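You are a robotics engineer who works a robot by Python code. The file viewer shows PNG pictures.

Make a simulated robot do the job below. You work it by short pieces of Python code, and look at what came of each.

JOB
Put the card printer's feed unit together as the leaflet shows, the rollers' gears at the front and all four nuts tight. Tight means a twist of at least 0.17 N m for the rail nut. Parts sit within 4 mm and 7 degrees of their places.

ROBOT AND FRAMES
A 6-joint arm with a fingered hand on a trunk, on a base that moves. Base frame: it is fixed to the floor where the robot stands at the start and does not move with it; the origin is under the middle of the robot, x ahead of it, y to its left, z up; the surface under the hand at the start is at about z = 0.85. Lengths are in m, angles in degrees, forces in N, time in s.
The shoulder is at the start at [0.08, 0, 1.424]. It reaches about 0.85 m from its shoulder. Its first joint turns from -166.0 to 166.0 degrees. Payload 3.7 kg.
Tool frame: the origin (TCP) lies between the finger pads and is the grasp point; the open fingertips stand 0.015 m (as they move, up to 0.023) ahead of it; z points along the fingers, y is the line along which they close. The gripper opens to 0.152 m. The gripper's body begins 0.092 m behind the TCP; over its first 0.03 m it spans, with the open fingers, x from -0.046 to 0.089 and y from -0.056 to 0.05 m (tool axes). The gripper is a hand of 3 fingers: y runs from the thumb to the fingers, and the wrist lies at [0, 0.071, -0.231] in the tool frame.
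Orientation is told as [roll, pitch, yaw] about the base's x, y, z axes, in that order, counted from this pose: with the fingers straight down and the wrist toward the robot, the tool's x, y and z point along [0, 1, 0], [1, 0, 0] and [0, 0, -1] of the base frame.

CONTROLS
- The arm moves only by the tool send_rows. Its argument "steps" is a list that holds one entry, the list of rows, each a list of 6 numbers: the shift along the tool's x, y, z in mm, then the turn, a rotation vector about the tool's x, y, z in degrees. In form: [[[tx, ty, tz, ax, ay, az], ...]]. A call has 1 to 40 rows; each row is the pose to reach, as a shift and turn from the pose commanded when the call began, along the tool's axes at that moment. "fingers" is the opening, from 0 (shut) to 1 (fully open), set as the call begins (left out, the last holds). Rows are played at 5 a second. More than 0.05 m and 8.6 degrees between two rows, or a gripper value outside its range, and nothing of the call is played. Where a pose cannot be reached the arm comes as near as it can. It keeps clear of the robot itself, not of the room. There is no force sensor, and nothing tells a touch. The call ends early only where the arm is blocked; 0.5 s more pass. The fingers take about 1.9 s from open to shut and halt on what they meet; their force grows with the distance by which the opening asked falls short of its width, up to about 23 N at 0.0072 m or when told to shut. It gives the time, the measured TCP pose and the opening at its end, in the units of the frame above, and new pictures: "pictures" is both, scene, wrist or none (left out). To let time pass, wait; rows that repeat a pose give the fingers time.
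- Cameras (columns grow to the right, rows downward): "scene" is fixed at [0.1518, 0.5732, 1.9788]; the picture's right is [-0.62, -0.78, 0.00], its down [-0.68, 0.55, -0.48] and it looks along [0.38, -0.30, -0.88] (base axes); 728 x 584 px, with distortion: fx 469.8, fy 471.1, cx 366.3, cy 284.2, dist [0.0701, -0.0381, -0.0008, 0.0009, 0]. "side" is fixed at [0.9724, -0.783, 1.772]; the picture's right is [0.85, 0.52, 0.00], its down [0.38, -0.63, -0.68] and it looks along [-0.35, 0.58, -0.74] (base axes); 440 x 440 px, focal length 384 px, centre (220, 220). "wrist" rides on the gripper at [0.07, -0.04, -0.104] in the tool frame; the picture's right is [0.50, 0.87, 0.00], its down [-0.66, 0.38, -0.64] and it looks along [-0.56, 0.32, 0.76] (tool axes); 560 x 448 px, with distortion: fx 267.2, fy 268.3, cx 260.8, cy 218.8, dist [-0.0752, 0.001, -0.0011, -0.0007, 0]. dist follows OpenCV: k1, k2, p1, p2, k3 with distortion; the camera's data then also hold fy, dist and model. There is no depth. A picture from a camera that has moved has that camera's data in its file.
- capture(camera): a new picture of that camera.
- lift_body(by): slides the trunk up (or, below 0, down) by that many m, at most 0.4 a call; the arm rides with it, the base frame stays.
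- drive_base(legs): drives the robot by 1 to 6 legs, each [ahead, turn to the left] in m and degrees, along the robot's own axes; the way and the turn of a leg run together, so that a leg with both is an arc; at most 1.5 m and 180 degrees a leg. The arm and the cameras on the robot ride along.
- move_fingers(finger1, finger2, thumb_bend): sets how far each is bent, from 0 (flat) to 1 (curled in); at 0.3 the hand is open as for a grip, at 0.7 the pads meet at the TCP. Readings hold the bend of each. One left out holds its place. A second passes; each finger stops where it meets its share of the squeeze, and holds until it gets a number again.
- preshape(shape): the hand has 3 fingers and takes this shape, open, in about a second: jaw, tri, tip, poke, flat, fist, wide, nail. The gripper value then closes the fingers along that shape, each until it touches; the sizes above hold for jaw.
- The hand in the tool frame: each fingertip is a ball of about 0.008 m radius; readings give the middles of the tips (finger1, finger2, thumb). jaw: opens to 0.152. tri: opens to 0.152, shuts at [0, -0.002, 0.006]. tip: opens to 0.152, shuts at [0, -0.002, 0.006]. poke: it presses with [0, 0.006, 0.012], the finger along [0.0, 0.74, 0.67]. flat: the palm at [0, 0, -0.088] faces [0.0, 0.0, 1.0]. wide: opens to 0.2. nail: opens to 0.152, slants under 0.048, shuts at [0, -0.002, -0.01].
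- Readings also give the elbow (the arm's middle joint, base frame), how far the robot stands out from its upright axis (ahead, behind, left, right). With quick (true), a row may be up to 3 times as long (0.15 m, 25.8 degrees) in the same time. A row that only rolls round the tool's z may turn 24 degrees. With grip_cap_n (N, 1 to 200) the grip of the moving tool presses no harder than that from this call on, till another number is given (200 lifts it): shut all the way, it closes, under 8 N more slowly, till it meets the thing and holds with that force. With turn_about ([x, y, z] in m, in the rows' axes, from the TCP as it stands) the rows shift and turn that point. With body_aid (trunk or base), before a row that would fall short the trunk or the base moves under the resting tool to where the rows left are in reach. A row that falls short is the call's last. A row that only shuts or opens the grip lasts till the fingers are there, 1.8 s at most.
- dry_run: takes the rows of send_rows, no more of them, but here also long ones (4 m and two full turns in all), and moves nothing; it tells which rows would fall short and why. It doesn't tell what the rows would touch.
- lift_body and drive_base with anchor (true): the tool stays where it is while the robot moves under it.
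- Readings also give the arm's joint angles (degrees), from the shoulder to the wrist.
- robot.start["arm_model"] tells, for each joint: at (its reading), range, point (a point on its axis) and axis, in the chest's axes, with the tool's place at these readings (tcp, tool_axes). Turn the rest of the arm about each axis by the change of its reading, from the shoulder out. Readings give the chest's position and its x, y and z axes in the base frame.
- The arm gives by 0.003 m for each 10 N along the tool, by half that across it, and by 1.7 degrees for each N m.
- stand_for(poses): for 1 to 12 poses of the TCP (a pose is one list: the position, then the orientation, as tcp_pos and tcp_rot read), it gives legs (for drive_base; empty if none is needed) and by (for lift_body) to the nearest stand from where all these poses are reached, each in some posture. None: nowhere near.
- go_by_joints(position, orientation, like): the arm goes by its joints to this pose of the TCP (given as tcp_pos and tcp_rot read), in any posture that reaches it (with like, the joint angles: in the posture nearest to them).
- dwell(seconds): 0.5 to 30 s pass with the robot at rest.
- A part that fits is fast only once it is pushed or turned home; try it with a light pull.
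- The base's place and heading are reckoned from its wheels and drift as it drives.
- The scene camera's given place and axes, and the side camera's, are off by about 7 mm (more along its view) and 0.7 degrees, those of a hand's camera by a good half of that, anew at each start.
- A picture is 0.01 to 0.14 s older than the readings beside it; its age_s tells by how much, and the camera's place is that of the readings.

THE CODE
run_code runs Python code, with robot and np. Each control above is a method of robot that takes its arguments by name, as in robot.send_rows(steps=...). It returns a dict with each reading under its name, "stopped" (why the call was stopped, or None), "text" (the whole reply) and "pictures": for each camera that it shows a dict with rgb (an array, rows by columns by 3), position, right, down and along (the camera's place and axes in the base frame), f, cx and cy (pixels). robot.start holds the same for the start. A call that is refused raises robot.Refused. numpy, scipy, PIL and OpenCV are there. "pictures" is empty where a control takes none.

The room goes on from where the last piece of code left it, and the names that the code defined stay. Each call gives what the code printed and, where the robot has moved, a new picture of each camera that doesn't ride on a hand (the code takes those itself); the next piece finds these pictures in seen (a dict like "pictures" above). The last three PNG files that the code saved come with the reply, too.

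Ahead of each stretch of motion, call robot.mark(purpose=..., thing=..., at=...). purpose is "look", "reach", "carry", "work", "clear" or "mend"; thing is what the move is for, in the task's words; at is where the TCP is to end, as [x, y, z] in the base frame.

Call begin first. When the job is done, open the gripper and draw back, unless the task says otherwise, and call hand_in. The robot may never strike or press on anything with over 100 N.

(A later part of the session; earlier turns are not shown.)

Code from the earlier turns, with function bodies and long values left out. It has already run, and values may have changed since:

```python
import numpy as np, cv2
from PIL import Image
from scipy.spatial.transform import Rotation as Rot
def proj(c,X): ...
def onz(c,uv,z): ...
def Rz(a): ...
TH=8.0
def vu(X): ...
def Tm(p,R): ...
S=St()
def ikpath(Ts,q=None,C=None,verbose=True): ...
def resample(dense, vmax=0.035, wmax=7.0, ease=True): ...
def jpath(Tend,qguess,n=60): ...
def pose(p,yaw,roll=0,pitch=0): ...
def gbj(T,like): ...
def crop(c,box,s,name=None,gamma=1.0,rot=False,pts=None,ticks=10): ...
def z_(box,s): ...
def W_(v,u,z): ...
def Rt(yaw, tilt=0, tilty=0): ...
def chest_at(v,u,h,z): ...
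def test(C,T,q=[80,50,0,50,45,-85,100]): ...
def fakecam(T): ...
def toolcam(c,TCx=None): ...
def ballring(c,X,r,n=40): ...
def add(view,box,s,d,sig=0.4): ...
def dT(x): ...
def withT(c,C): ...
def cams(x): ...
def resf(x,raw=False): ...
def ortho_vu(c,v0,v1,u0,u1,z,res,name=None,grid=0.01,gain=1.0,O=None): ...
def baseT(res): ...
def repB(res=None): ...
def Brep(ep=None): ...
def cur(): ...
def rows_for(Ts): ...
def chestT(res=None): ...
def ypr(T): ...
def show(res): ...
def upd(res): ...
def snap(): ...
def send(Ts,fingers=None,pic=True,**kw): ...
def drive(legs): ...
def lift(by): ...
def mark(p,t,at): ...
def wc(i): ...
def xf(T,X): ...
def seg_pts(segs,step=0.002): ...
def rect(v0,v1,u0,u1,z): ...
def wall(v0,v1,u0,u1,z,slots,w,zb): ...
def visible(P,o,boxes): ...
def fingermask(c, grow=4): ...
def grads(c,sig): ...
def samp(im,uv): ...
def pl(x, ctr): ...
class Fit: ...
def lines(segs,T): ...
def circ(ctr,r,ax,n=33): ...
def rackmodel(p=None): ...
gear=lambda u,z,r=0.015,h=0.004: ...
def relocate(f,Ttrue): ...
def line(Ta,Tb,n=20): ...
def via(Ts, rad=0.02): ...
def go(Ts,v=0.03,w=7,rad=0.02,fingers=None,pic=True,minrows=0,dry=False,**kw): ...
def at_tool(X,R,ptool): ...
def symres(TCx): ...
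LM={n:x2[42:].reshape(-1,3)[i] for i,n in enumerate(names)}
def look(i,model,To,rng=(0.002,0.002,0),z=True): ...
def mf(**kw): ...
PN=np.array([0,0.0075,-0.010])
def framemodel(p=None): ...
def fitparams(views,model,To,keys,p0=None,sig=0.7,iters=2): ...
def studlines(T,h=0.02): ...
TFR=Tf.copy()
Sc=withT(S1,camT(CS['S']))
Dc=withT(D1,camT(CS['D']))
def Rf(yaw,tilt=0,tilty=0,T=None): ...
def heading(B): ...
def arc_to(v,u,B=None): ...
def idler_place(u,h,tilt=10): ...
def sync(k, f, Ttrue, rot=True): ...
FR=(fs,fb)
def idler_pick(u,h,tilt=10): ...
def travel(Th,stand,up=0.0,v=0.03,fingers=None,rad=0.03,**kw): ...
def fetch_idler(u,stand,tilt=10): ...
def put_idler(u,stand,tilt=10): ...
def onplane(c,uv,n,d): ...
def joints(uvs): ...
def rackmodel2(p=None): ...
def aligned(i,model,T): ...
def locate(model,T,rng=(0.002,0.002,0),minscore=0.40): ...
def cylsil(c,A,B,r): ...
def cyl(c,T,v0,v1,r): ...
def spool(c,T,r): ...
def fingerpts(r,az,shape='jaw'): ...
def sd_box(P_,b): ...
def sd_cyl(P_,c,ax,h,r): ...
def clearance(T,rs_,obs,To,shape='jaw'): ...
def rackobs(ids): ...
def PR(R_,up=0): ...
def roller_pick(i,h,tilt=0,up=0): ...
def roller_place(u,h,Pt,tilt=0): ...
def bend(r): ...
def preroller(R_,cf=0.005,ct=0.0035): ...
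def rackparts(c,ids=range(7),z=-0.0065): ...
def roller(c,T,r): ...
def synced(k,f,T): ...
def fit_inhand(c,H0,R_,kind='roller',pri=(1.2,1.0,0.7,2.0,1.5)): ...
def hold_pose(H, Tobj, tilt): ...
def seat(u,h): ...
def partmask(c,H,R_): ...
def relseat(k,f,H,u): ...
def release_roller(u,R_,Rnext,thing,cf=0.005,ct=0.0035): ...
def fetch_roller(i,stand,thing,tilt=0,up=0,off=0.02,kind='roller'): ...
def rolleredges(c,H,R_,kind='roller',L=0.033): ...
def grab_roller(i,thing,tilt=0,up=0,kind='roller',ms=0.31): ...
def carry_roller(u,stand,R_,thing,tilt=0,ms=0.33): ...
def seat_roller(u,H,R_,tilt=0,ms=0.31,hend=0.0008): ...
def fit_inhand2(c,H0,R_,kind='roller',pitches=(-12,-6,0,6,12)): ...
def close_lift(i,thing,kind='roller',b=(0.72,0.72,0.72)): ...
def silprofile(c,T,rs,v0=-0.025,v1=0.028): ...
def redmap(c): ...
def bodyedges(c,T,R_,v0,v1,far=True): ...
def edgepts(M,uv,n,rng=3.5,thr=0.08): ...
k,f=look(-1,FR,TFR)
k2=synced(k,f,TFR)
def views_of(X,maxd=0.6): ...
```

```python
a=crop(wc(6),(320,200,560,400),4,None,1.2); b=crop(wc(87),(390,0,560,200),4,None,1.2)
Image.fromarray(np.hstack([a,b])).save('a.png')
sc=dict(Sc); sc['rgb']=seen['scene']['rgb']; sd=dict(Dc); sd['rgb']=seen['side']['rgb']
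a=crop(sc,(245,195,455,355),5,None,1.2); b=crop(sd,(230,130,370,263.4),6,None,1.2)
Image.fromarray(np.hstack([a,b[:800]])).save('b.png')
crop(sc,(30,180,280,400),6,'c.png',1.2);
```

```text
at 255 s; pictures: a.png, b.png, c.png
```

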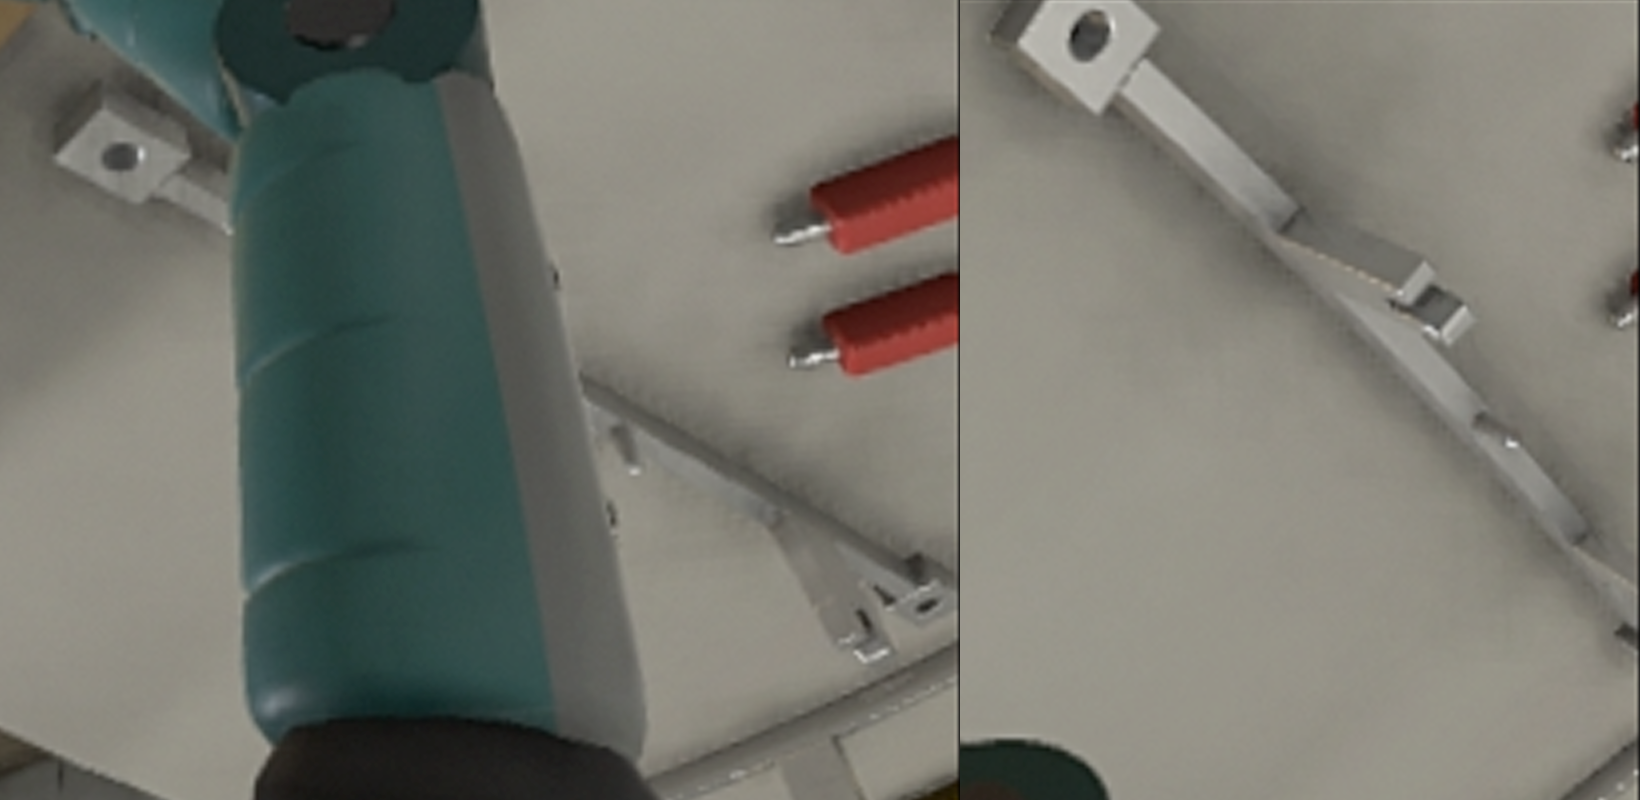

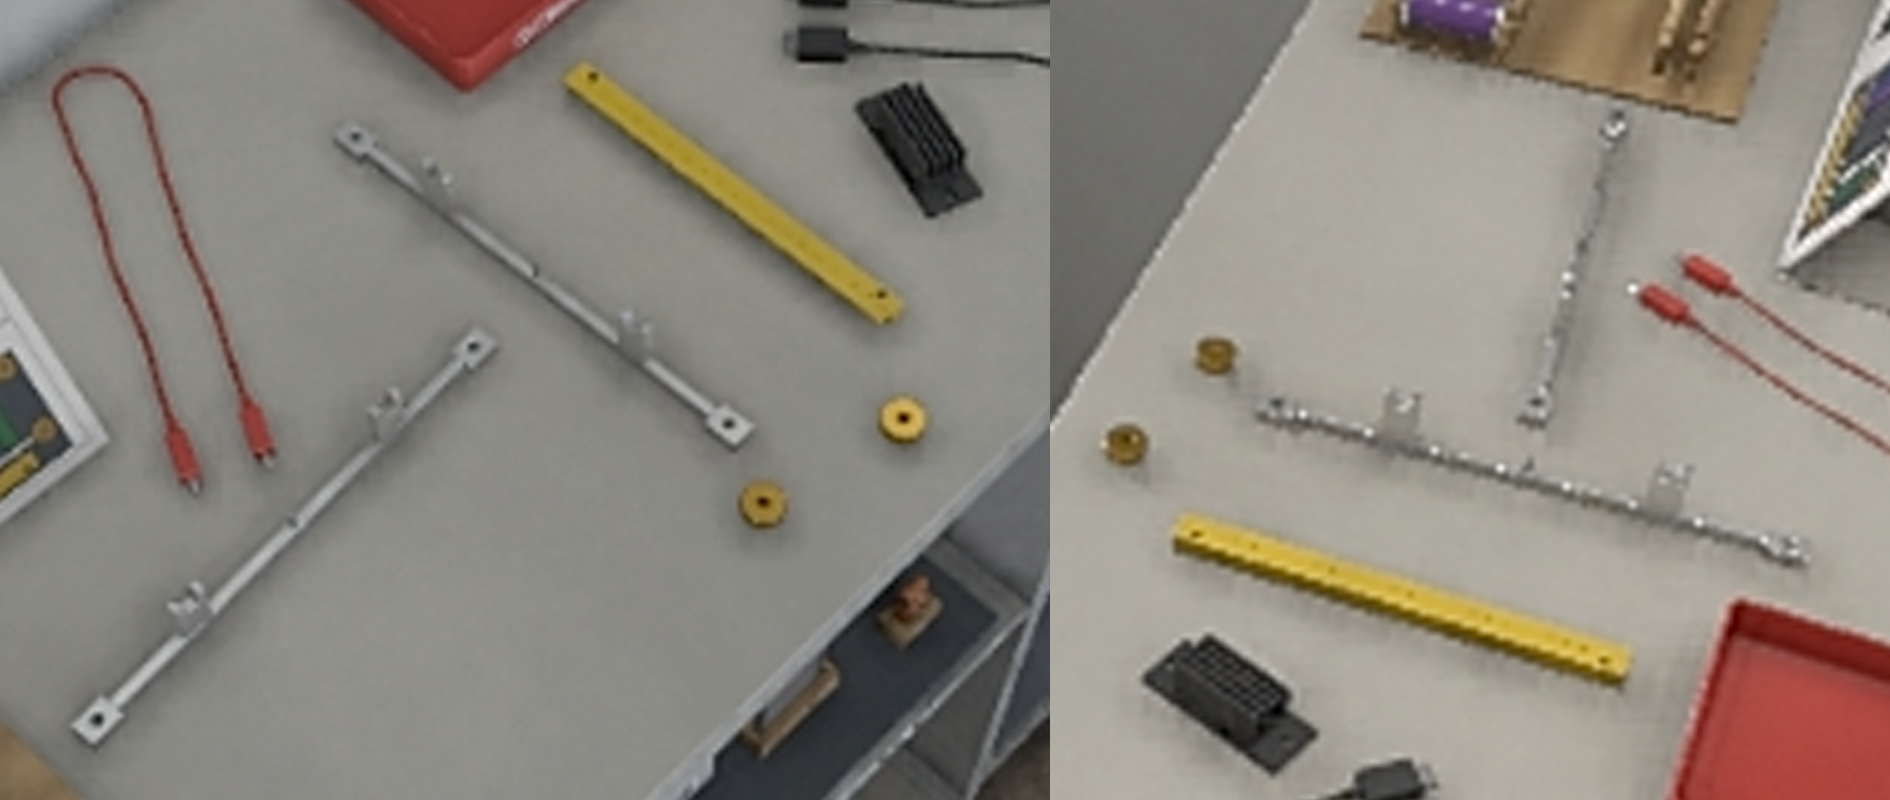

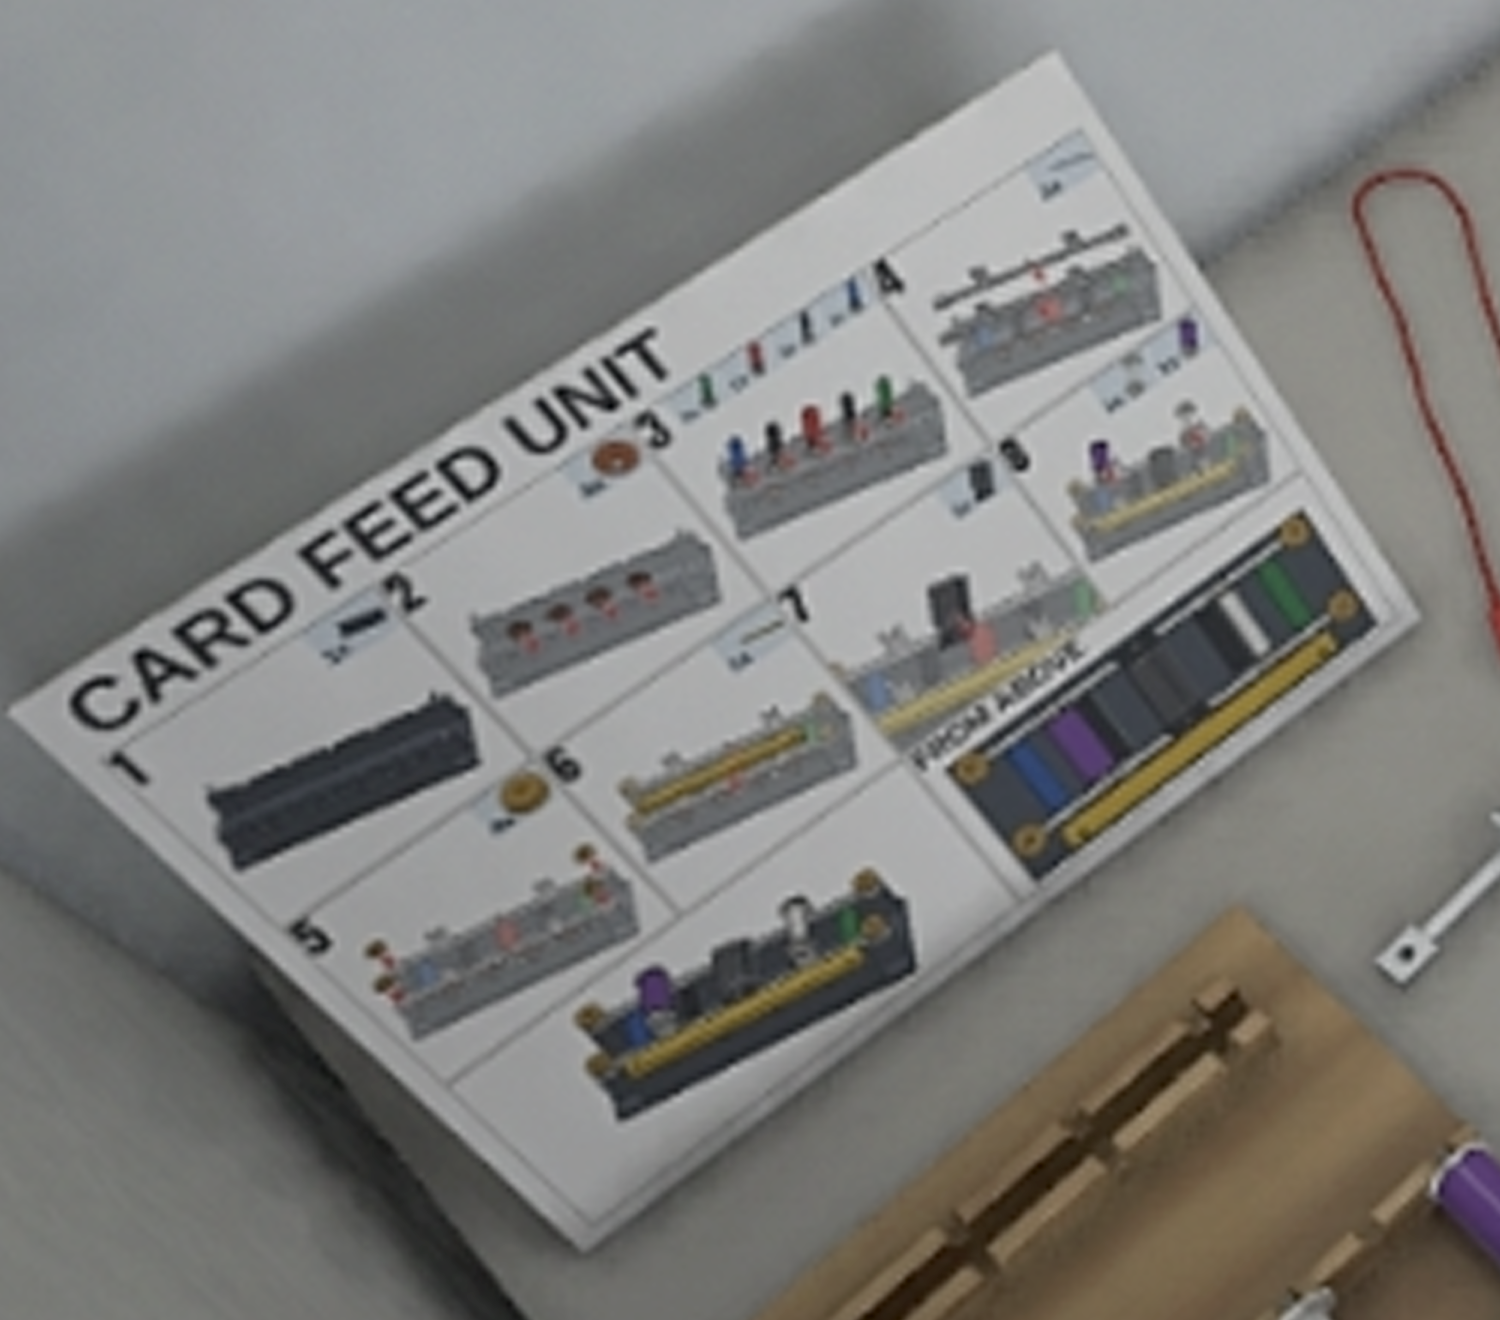

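```python
def boxsegs(b,bottom=False):
    v0,v1,u0,u1,z0,z1=b; s=rect(v0,v1,u0,u1,z1)+[((v,u,z0),(v,u,z1)) for v in (v0,v1) for u in (u0,u1)]
    return s+(rect(v0,v1,u0,u1,z0) if bottom else [])
def ring(c,r,n=12):
    P_=circ(c,r,2,n+1); return [(tuple(a),tuple(b)) for a,b in zip(P_[:-1],P_[1:])]
def railmodel(p=None):
    d=dict(w=0.004,hb=0.006,he=0.008,ev=0.010,e0=0.134,e1=0.156,hr=0.004,hs=0.145,fu=0.073,fw=0.009,fh=0.03,sw=0.005,fv=0.004,ph=0.016,sd=0.009); d.update(p or {})
    segs=[];boxes=[(-d['w'],d['w'],-d['e0'],d['e0'],0,d['hb'])]
    for v in (-d['w'],d['w']):
        segs+=[((v,-d['e0'],z),(v,d['e0'],z)) for z in (0,d['hb'])]
    for s in (-1,1):
        u0,u1=sorted([s*d['e0'],s*d['e1']]); b=(-d['ev'],d['ev'],u0,u1,0,d['he']); boxes.append(b); segs+=boxsegs(b,True)+ring((0,s*d['hs'],d['he']),d['hr'])
        for t in (-1,1):
            u0,u1=sorted([s*d['fu']+t*d['sw'],s*d['fu']+t*d['fw']]); boxes.append((-d['fv'],d['fv'],u0,u1,d['hb'],d['fh'])); segs+=rect(-d['fv'],d['fv'],u0,u1,d['fh'])
            segs+=[((v,s*d['fu']+t*d['fw'],d['hb']),(v,s*d['fu']+t*d['fw'],d['fh'])) for v in (-d['fv'],d['fv'])]
        boxes.append((-d['fv'],d['fv'],s*d['fu']-d['sw'],s*d['fu']+d['sw'],d['hb'],d['fh']-d['sd']))
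    return segs,boxes,d
def from_holes(a,b,z):
    a=np.array(a);b=np.array(b); m=(a+b)/2; dd=b-a; return Tm(W_(m[0],m[1],z),Rz(TH+np.degrees(np.arctan2(dd[1],dd[0]))-90))
TR2=from_holes((0.7694,0.0967),(0.745,0.3857),0.851); TR1=from_holes((0.9208,0.042),(0.6322,0.0363),0.851)
sg,bx,_=railmodel()
a=crop(wc(87),(390,0,560,180),5,None,1.2,pts=lines(sg,TR2)); b=crop(wc(88),(440,15,560,143.6),7,None,1.2,pts=lines(sg,TR2))
Image.fromarray(np.hstack([a,b[:900]])).save('a.png')
a=crop(wc(5),(330,190,560,350),4,None,1.2,pts=lines(sg,TR2)); b=crop(wc(24),(370,230,560,390),4,None,1.2,pts=lines(sg,TR2))
Image.fromarray(np.hstack([a,b])).save('b.png')
```

```text
at 255 s; pictures: a.png, b.png
```

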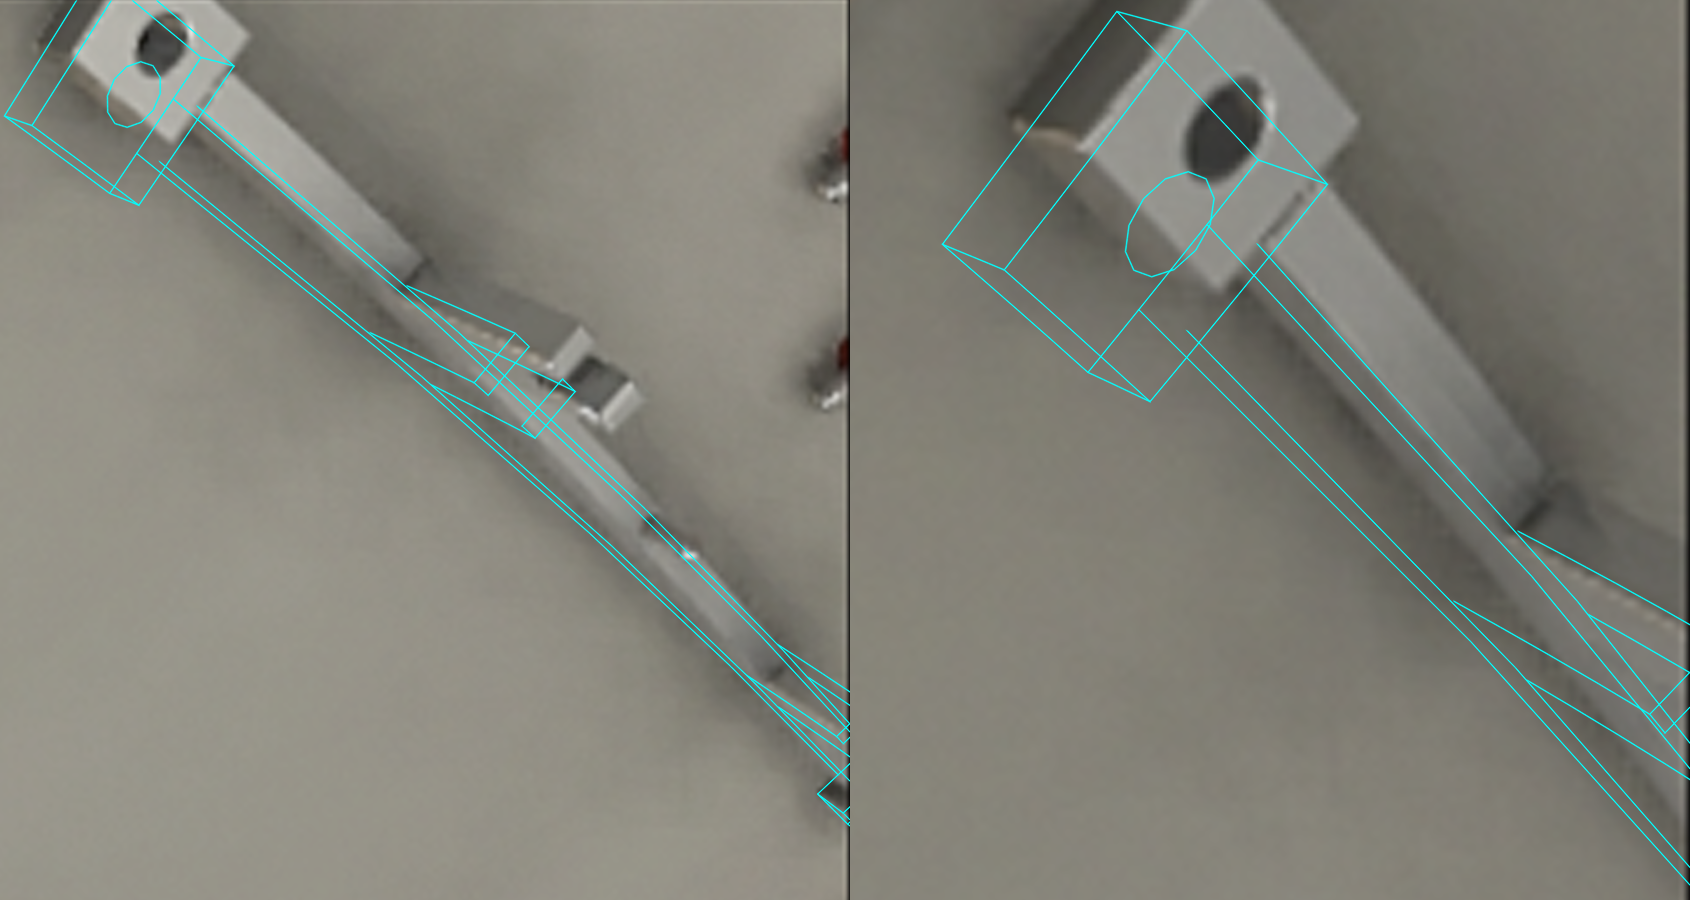

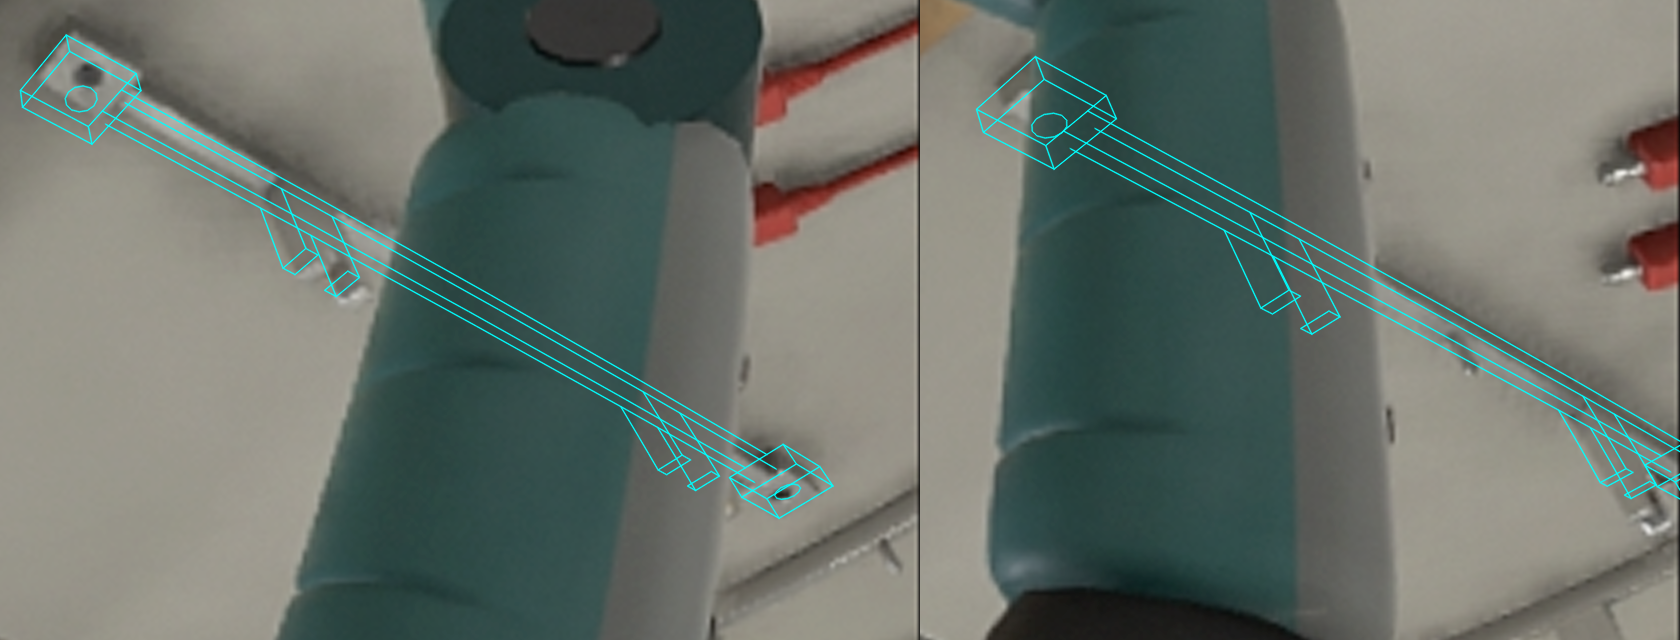

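```python
k87=wc(87);k6=wc(6);k5=wc(5);k88=wc(88)
h=onz(k87,[390+163/5,44/5],0.859); print(vu(h), vu(onz(k88,[440+(1225-850)/7,15+128/7],0.859)), vu(onz(k6,[320+122/4,200+157/4],0.859)), vu(onz(k6,[320+927/4,200+604/4],0.859)))
TR2=from_holes((0.7694,0.0967),vu(h)[:2],0.851)
p0=dict(fh=0.038,fw=0.008,ev=0.009,hr=0.0035)
vs=[wc(j) for j in (87,88,91,5,6)]
sg,bx,_=railmodel(p0); f=Fit(vs,sg,bx,TR2).run((0.002,0.002,0))
dR,TR2=fitparams(vs,railmodel,f.T,['w','hb','he','ev','e0','e1','hr','fu','fw','fh','sw','fv'],p0,iters=3)
sg,bx,_=railmodel(dR)
a=crop(wc(87),(390,0,560,180),5,None,1.2,pts=lines(sg,TR2)); b=crop(wc(88),(440,15,560,143.6),7,None,1.2,pts=lines(sg,TR2))
Image.fromarray(np.hstack([a,b[:900]])).save('a.png')
a=crop(wc(5),(330,190,560,350),4,None,1.2,pts=lines(sg,TR2)); b=crop(wc(6),(330,220,560,380),4,None,1.2,pts=lines(sg,TR2))
Image.fromarray(np.hstack([a,b])).save('b.png')
```

```text
[0.7516 0.3867 0.859 ] [0.7522 0.388  0.859 ] [0.7511 0.3875 0.859 ] [0.7667 0.0932 0.859 ]
fit 0.321 median 0.241 dv,du mm [-0.1  3.1] yaw -0.34 dz [1.1] n [482, 242, 308, 153, 245]
0.3634 [0.7595 0.2444 0.8519] 3.12 {'w': np.float64(3.27), 'hb': np.float64(7.29), 'he': np.float64(7.88), 'ev': np.float64(7.83), 'e0': np.float64(134.22), 'e1': np.float64(156.18), 'hr': np.float64(3.47), 'fu': np.float64(74.79), 'fw': np.float64(7.84), 'fh': np.float64(36.32), 'sw': np.float64(2.92), 'fv': np.float64(2.92)}
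0.3743 [0.7595 0.2444 0.8517] 3.1 {'w': np.float64(3.26), 'hb': np.float64(7.39), 'he': np.float64(7.95), 'ev': np.float64(7.83), 'e0': np.float64(134.22), 'e1': np.float64(156.17), 'hr': np.float64(3.46), 'fu': np.float64(76.7), 'fw': np.float64(9.06), 'fh': np.float64(37.62), 'sw': np.float64(2.96), 'fv': np.float64(3.11)}
0.3758 [0.7594 0.2442 0.8517] 3.09 {'w': np.float64(3.27), 'hb': np.float64(7.62), 'he': np.float64(7.95), 'ev': np.float64(7.83), 'e0': np.float64(134.21), 'e1': np.float64(156.3), 'hr': np.float64(3.43), 'fu': np.float64(77.12), 'fw': np.float64(9.54), 'fh': np.float64(38.21), 'sw': np.float64(2.65), 'fv': np.float64(3.14)}
at 255 s; pictures: a.png, b.png
```

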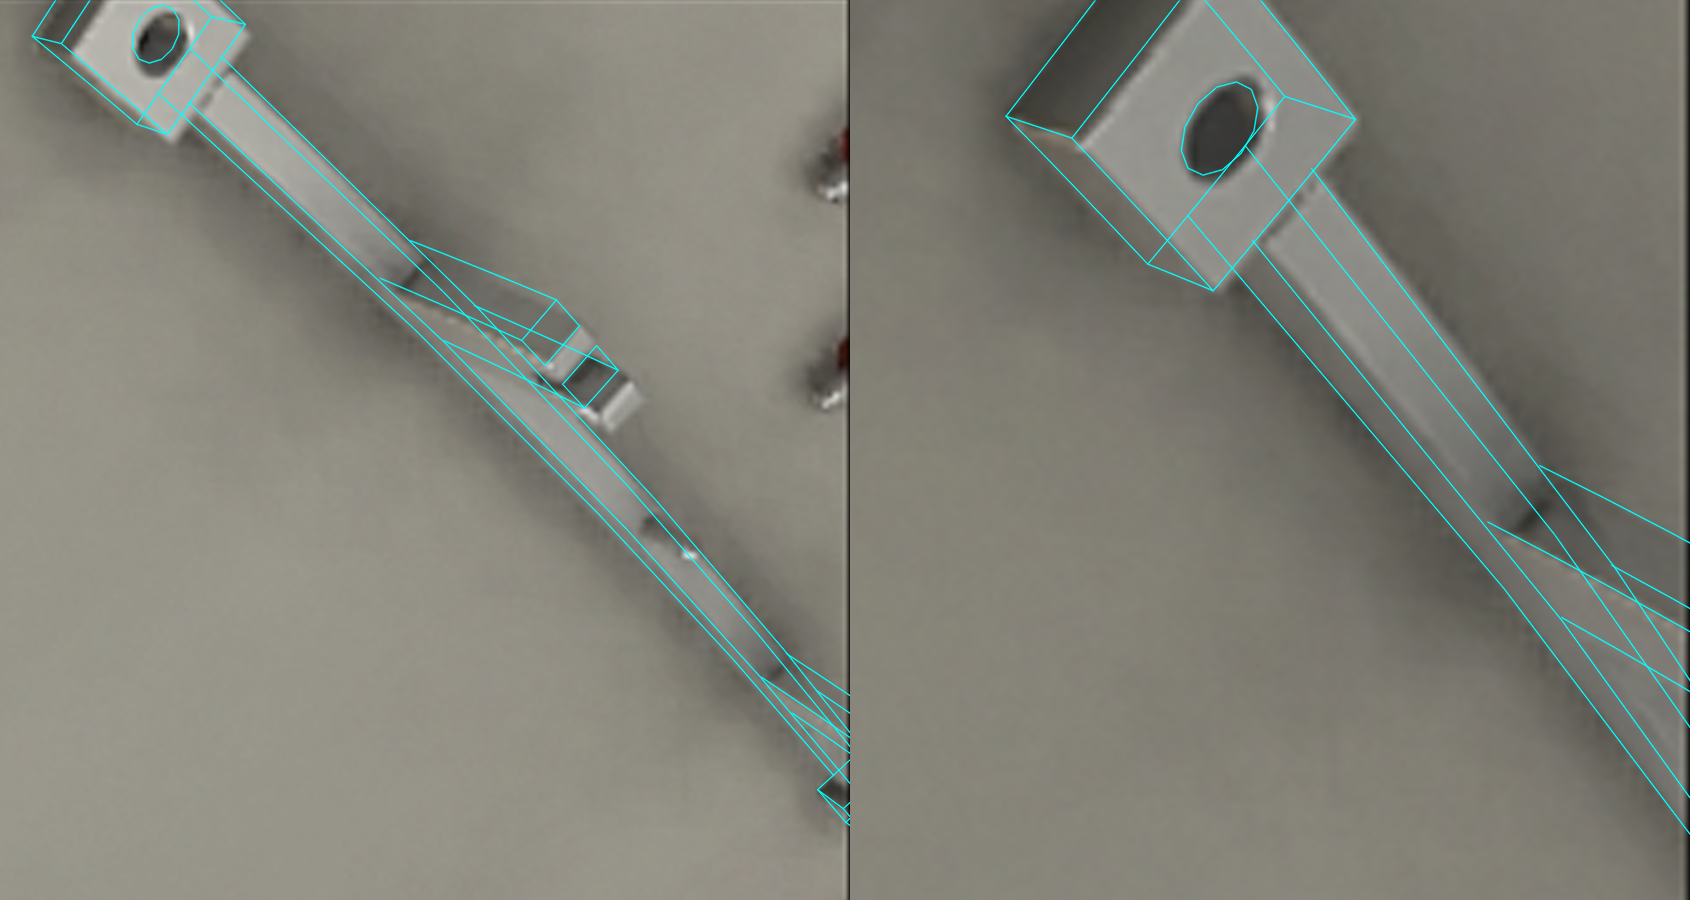

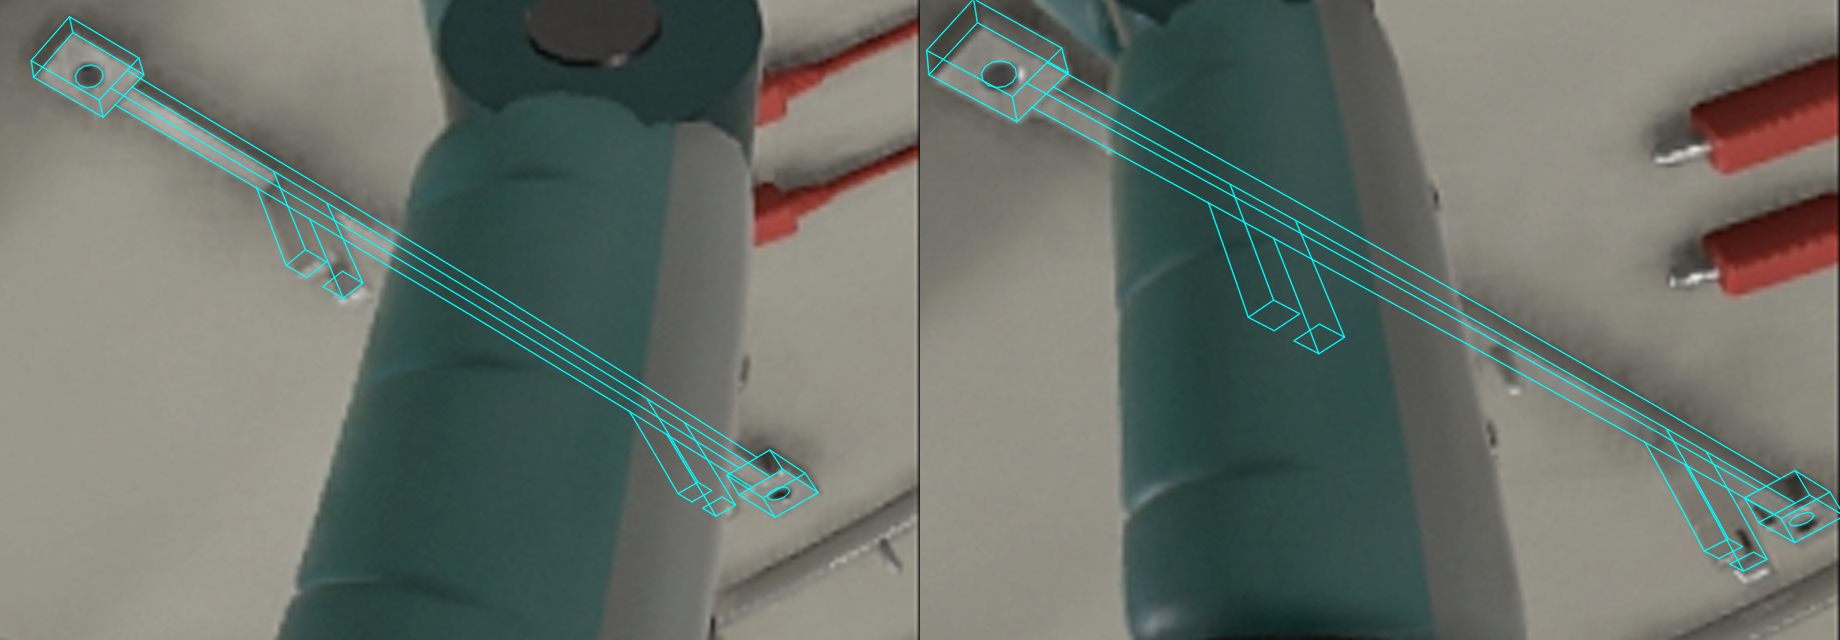

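```python
p0=dict(w=0.003,hb=0.007,he=0.008,ev=0.008,e0=0.134,e1=0.156,hr=0.0035,fu=0.072,fw=0.009,fh=0.041,sw=0.0052,fv=0.003)
vs=[wc(j) for j in (87,5,6,24)]
dR,TR2b=fitparams(vs,railmodel,TR2,['hb','fu','fw','fh','sw'],p0,iters=2)
sg,bx,_=railmodel(dR)
a=crop(wc(87),(450,30,560,140),8,None,1.2,pts=lines(sg,TR2b)); b=crop(wc(6),(450,290,560,400),8,None,1.2,pts=lines(sg,TR2b))
Image.fromarray(np.hstack([a,b])).save('a.png')
# pin
def nearest_on_vertical(k,px,X0):
    zs=np.arange(0,0.05,0.0001); d=np.linalg.norm(proj(k,X0+zs[:,None]*[0,0,1])-px,axis=1); return zs[d.argmin()],d.min()
print(nearest_on_vertical(k87,[390+689/5,555/5],TR2b[:3,3]),nearest_on_vertical(k87,[390+652/5,525/5],TR2b[:3,3]),nearest_on_vertical(k6,[320+633/4,200+466/4],TR2b[:3,3]),nearest_on_vertical(k6,[320+620/4,200+430/4],TR2b[:3,3]))
a=crop(wc(87),(470,45,560,135),10,None,1.2); b=crop(wc(6),(460,290,550,380),10,None,1.2)
Image.fromarray(np.hstack([a,b])).save('b.png')
```

```text
0.3726 [0.7595 0.2423 0.8508] 3.14 {'hb': np.float64(7.93), 'fu': np.float64(73.85), 'fw': np.float64(9.79), 'fh': np.float64(41.06), 'sw': np.float64(5.29)}
0.3774 [0.7595 0.2423 0.8507] 3.16 {'hb': np.float64(7.98), 'fu': np.float64(74.01), 'fw': np.float64(9.68), 'fh': np.float64(41.04), 'sw': np.float64(5.37)}
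(np.float64(0.020300000000000002), np.float64(1.8499390720794409)) (np.float64(0.010400000000000001), np.float64(0.34471503323497227)) (np.float64(0.0198), np.float64(0.5818540158439275)) (np.float64(0.010400000000000001), np.float64(0.6875336807159051))
at 255 s; pictures: a.png, b.png
```

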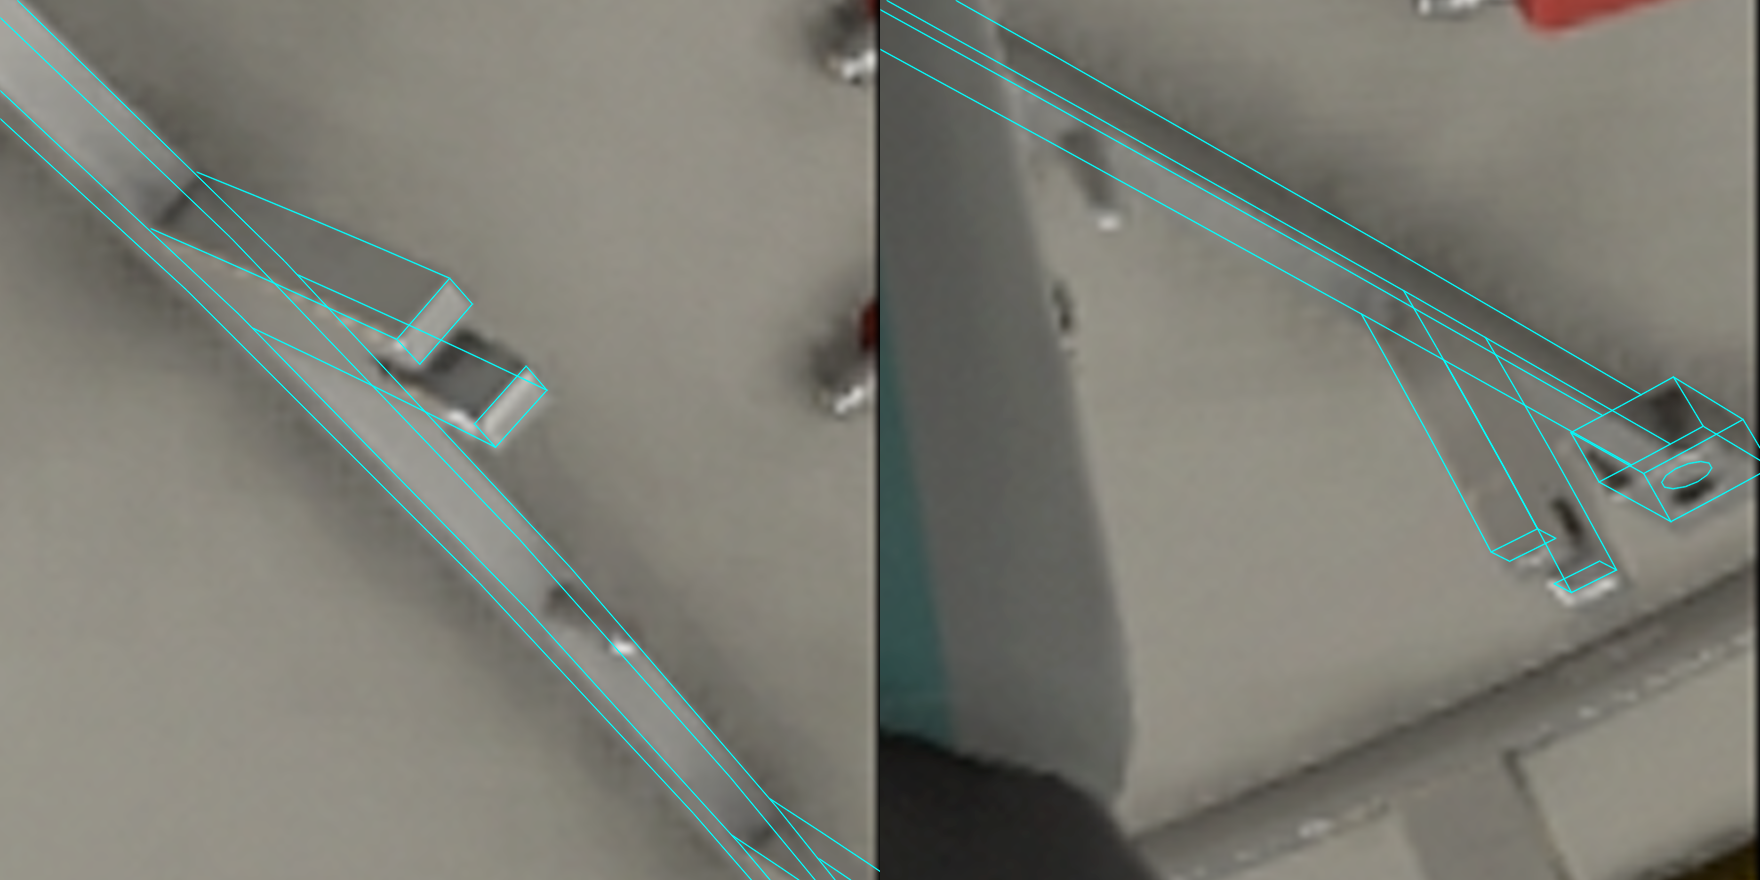

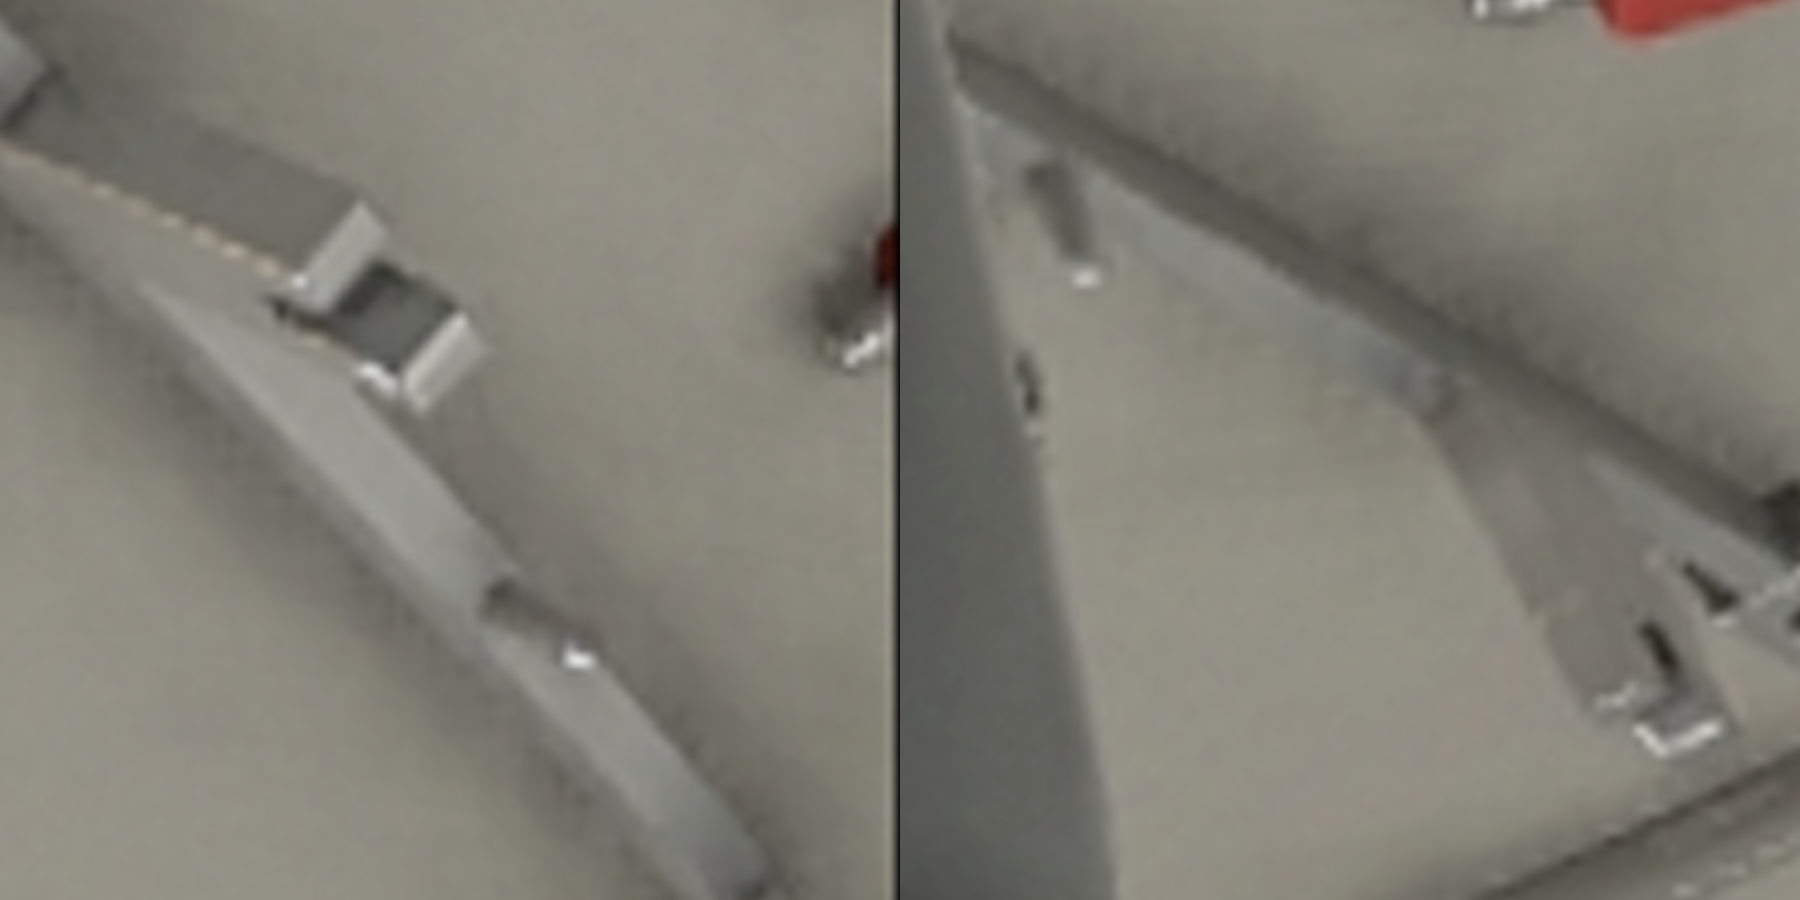

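```python
print(PN)
for j in range(13,50): print(j,np.round(S.W[j]['tips']*1e3,1).tolist())
Image.fromarray(np.hstack([crop(S.W[j],(130,110,400,330),3.5,None,1.4) for j in (26,28)])).save('a.png')
```

```text
[ 0.      0.0075 -0.01  ]
13 [[10.5, 5.2, 7.5], [-10.6, 7.3, 5.9], [0.2, -16.9, 6.3]]
14 [[10.1, 6.5, 6.6], [-10.6, 5.8, 6.1], [0.2, -16.9, 6.3]]
15 [[20.5, 12.0, -9.9], [-20.3, 11.4, -10.4], [-0.3, -23.5, -9.8]]
16 [[15.1, 9.1, -10.1], [-15.6, 7.7, -10.5], [-0.1, -18.0, -9.6]]
17 [[15.1, 9.1, -10.1], [-15.6, 7.7, -10.5], [-0.1, -18.0, -9.6]]
18 [[11.2, 6.9, -10.2], [-10.7, 7.6, -9.6], [0.0, -5.5, -12.0]]
19 [[11.2, 6.9, -10.2], [-10.7, 7.6, -9.6], [0.0, -5.5, -12.0]]
20 [[11.2, 6.9, -10.2], [-10.7, 7.6, -9.6], [0.0, -5.5, -12.0]]
21 [[11.2, 6.9, -10.2], [-10.7, 7.6, -9.6], [0.0, -5.5, -12.0]]
22 [[11.2, 6.9, -10.2], [-10.7, 7.6, -9.6], [0.0, -5.5, -12.0]]
23 [[16.0, 8.7, -10.7], [-16.5, 9.6, -9.6], [-0.3, -18.4, -10.3]]
24 [[16.0, 8.7, -10.7], [-16.5, 9.6, -9.6], [-0.3, -18.4, -10.3]]
25 [[16.0, 8.7, -10.7], [-16.5, 9.6, -9.6], [-0.3, -18.4, -10.3]]
26 [[16.0, 8.7, -10.7], [-16.2, 8.9, -9.7], [-0.3, -18.4, -10.3]]
27 [[11.2, 6.2, -10.5], [-12.5, 7.0, -9.4], [0.1, -7.2, -10.6]]
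28 [[11.2, 6.2, -10.5], [-12.5, 7.0, -9.4], [0.0, -7.0, -11.8]]
29 [[10.3, 6.2, -10.8], [-12.5, 7.0, -9.4], [0.0, -7.0, -11.8]]
30 [[10.3, 6.2, -10.8], [-12.5, 7.0, -9.4], [0.0, -7.0, -11.8]]
31 [[10.3, 6.2, -10.8], [-11.9, 7.6, -10.0], [0.0, -7.0, -11.8]]
32 [[16.3, 8.7, -9.3], [-15.7, 8.4, -8.7], [0.3, -17.7, -9.5]]
33 [[16.3, 8.7, -9.3], [-15.7, 8.4, -8.7], [0.3, -17.7, -9.5]]
34 [[16.3, 8.7, -9.3], [-15.7, 8.4, -8.7], [0.3, -17.7, -9.5]]
35 [[16.3, 8.7, -9.3], [-16.0, 9.2, -10.5], [0.3, -17.7, -9.5]]
36 [[11.5, 6.8, -8.9], [-12.3, 6.6, -9.3], [-0.2, -5.8, -12.6]]
37 [[11.5, 6.8, -8.9], [-11.3, 6.9, -8.8], [-0.2, -5.8, -12.6]]
38 [[11.5, 6.8, -8.9], [-11.3, 6.9, -8.8], [-0.2, -5.8, -12.6]]
39 [[11.5, 6.8, -8.9], [-11.3, 6.9, -8.8], [-0.2, -5.8, -12.6]]
40 [[11.5, 6.8, -8.9], [-11.3, 6.9, -8.8], [-0.2, -5.8, -12.6]]
41 [[16.1, 8.6, -10.2], [-16.3, 9.1, -9.9], [-0.5, -17.7, -10.2]]
42 [[16.1, 8.6, -10.2], [-16.3, 9.1, -9.9], [-0.5, -17.7, -10.2]]
43 [[16.1, 8.6, -10.2], [-16.3, 9.1, -9.9], [-0.5, -17.7, -10.2]]
44 [[16.1, 8.6, -10.2], [-16.3, 9.1, -9.9], [-0.5, -17.7, -10.2]]
45 [[10.9, 5.9, -9.2], [-11.9, 6.8, -9.3], [0.9, -6.0, -10.7]]
46 [[10.9, 5.9, -9.2], [-11.9, 6.8, -9.3], [0.1, -6.9, -12.1]]
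47 [[10.9, 5.9, -9.2], [-11.9, 6.8, -9.3], [0.1, -6.9, -12.1]]
48 [[10.9, 5.9, -9.2], [-11.9, 6.8, -9.3], [0.1, -6.9, -12.1]]
49 [[10.9, 5.9, -9.2], [-11.9, 6.8, -9.3], [0.1, -6.9, -12.1]]
at 255 s; pictures: a.png
```

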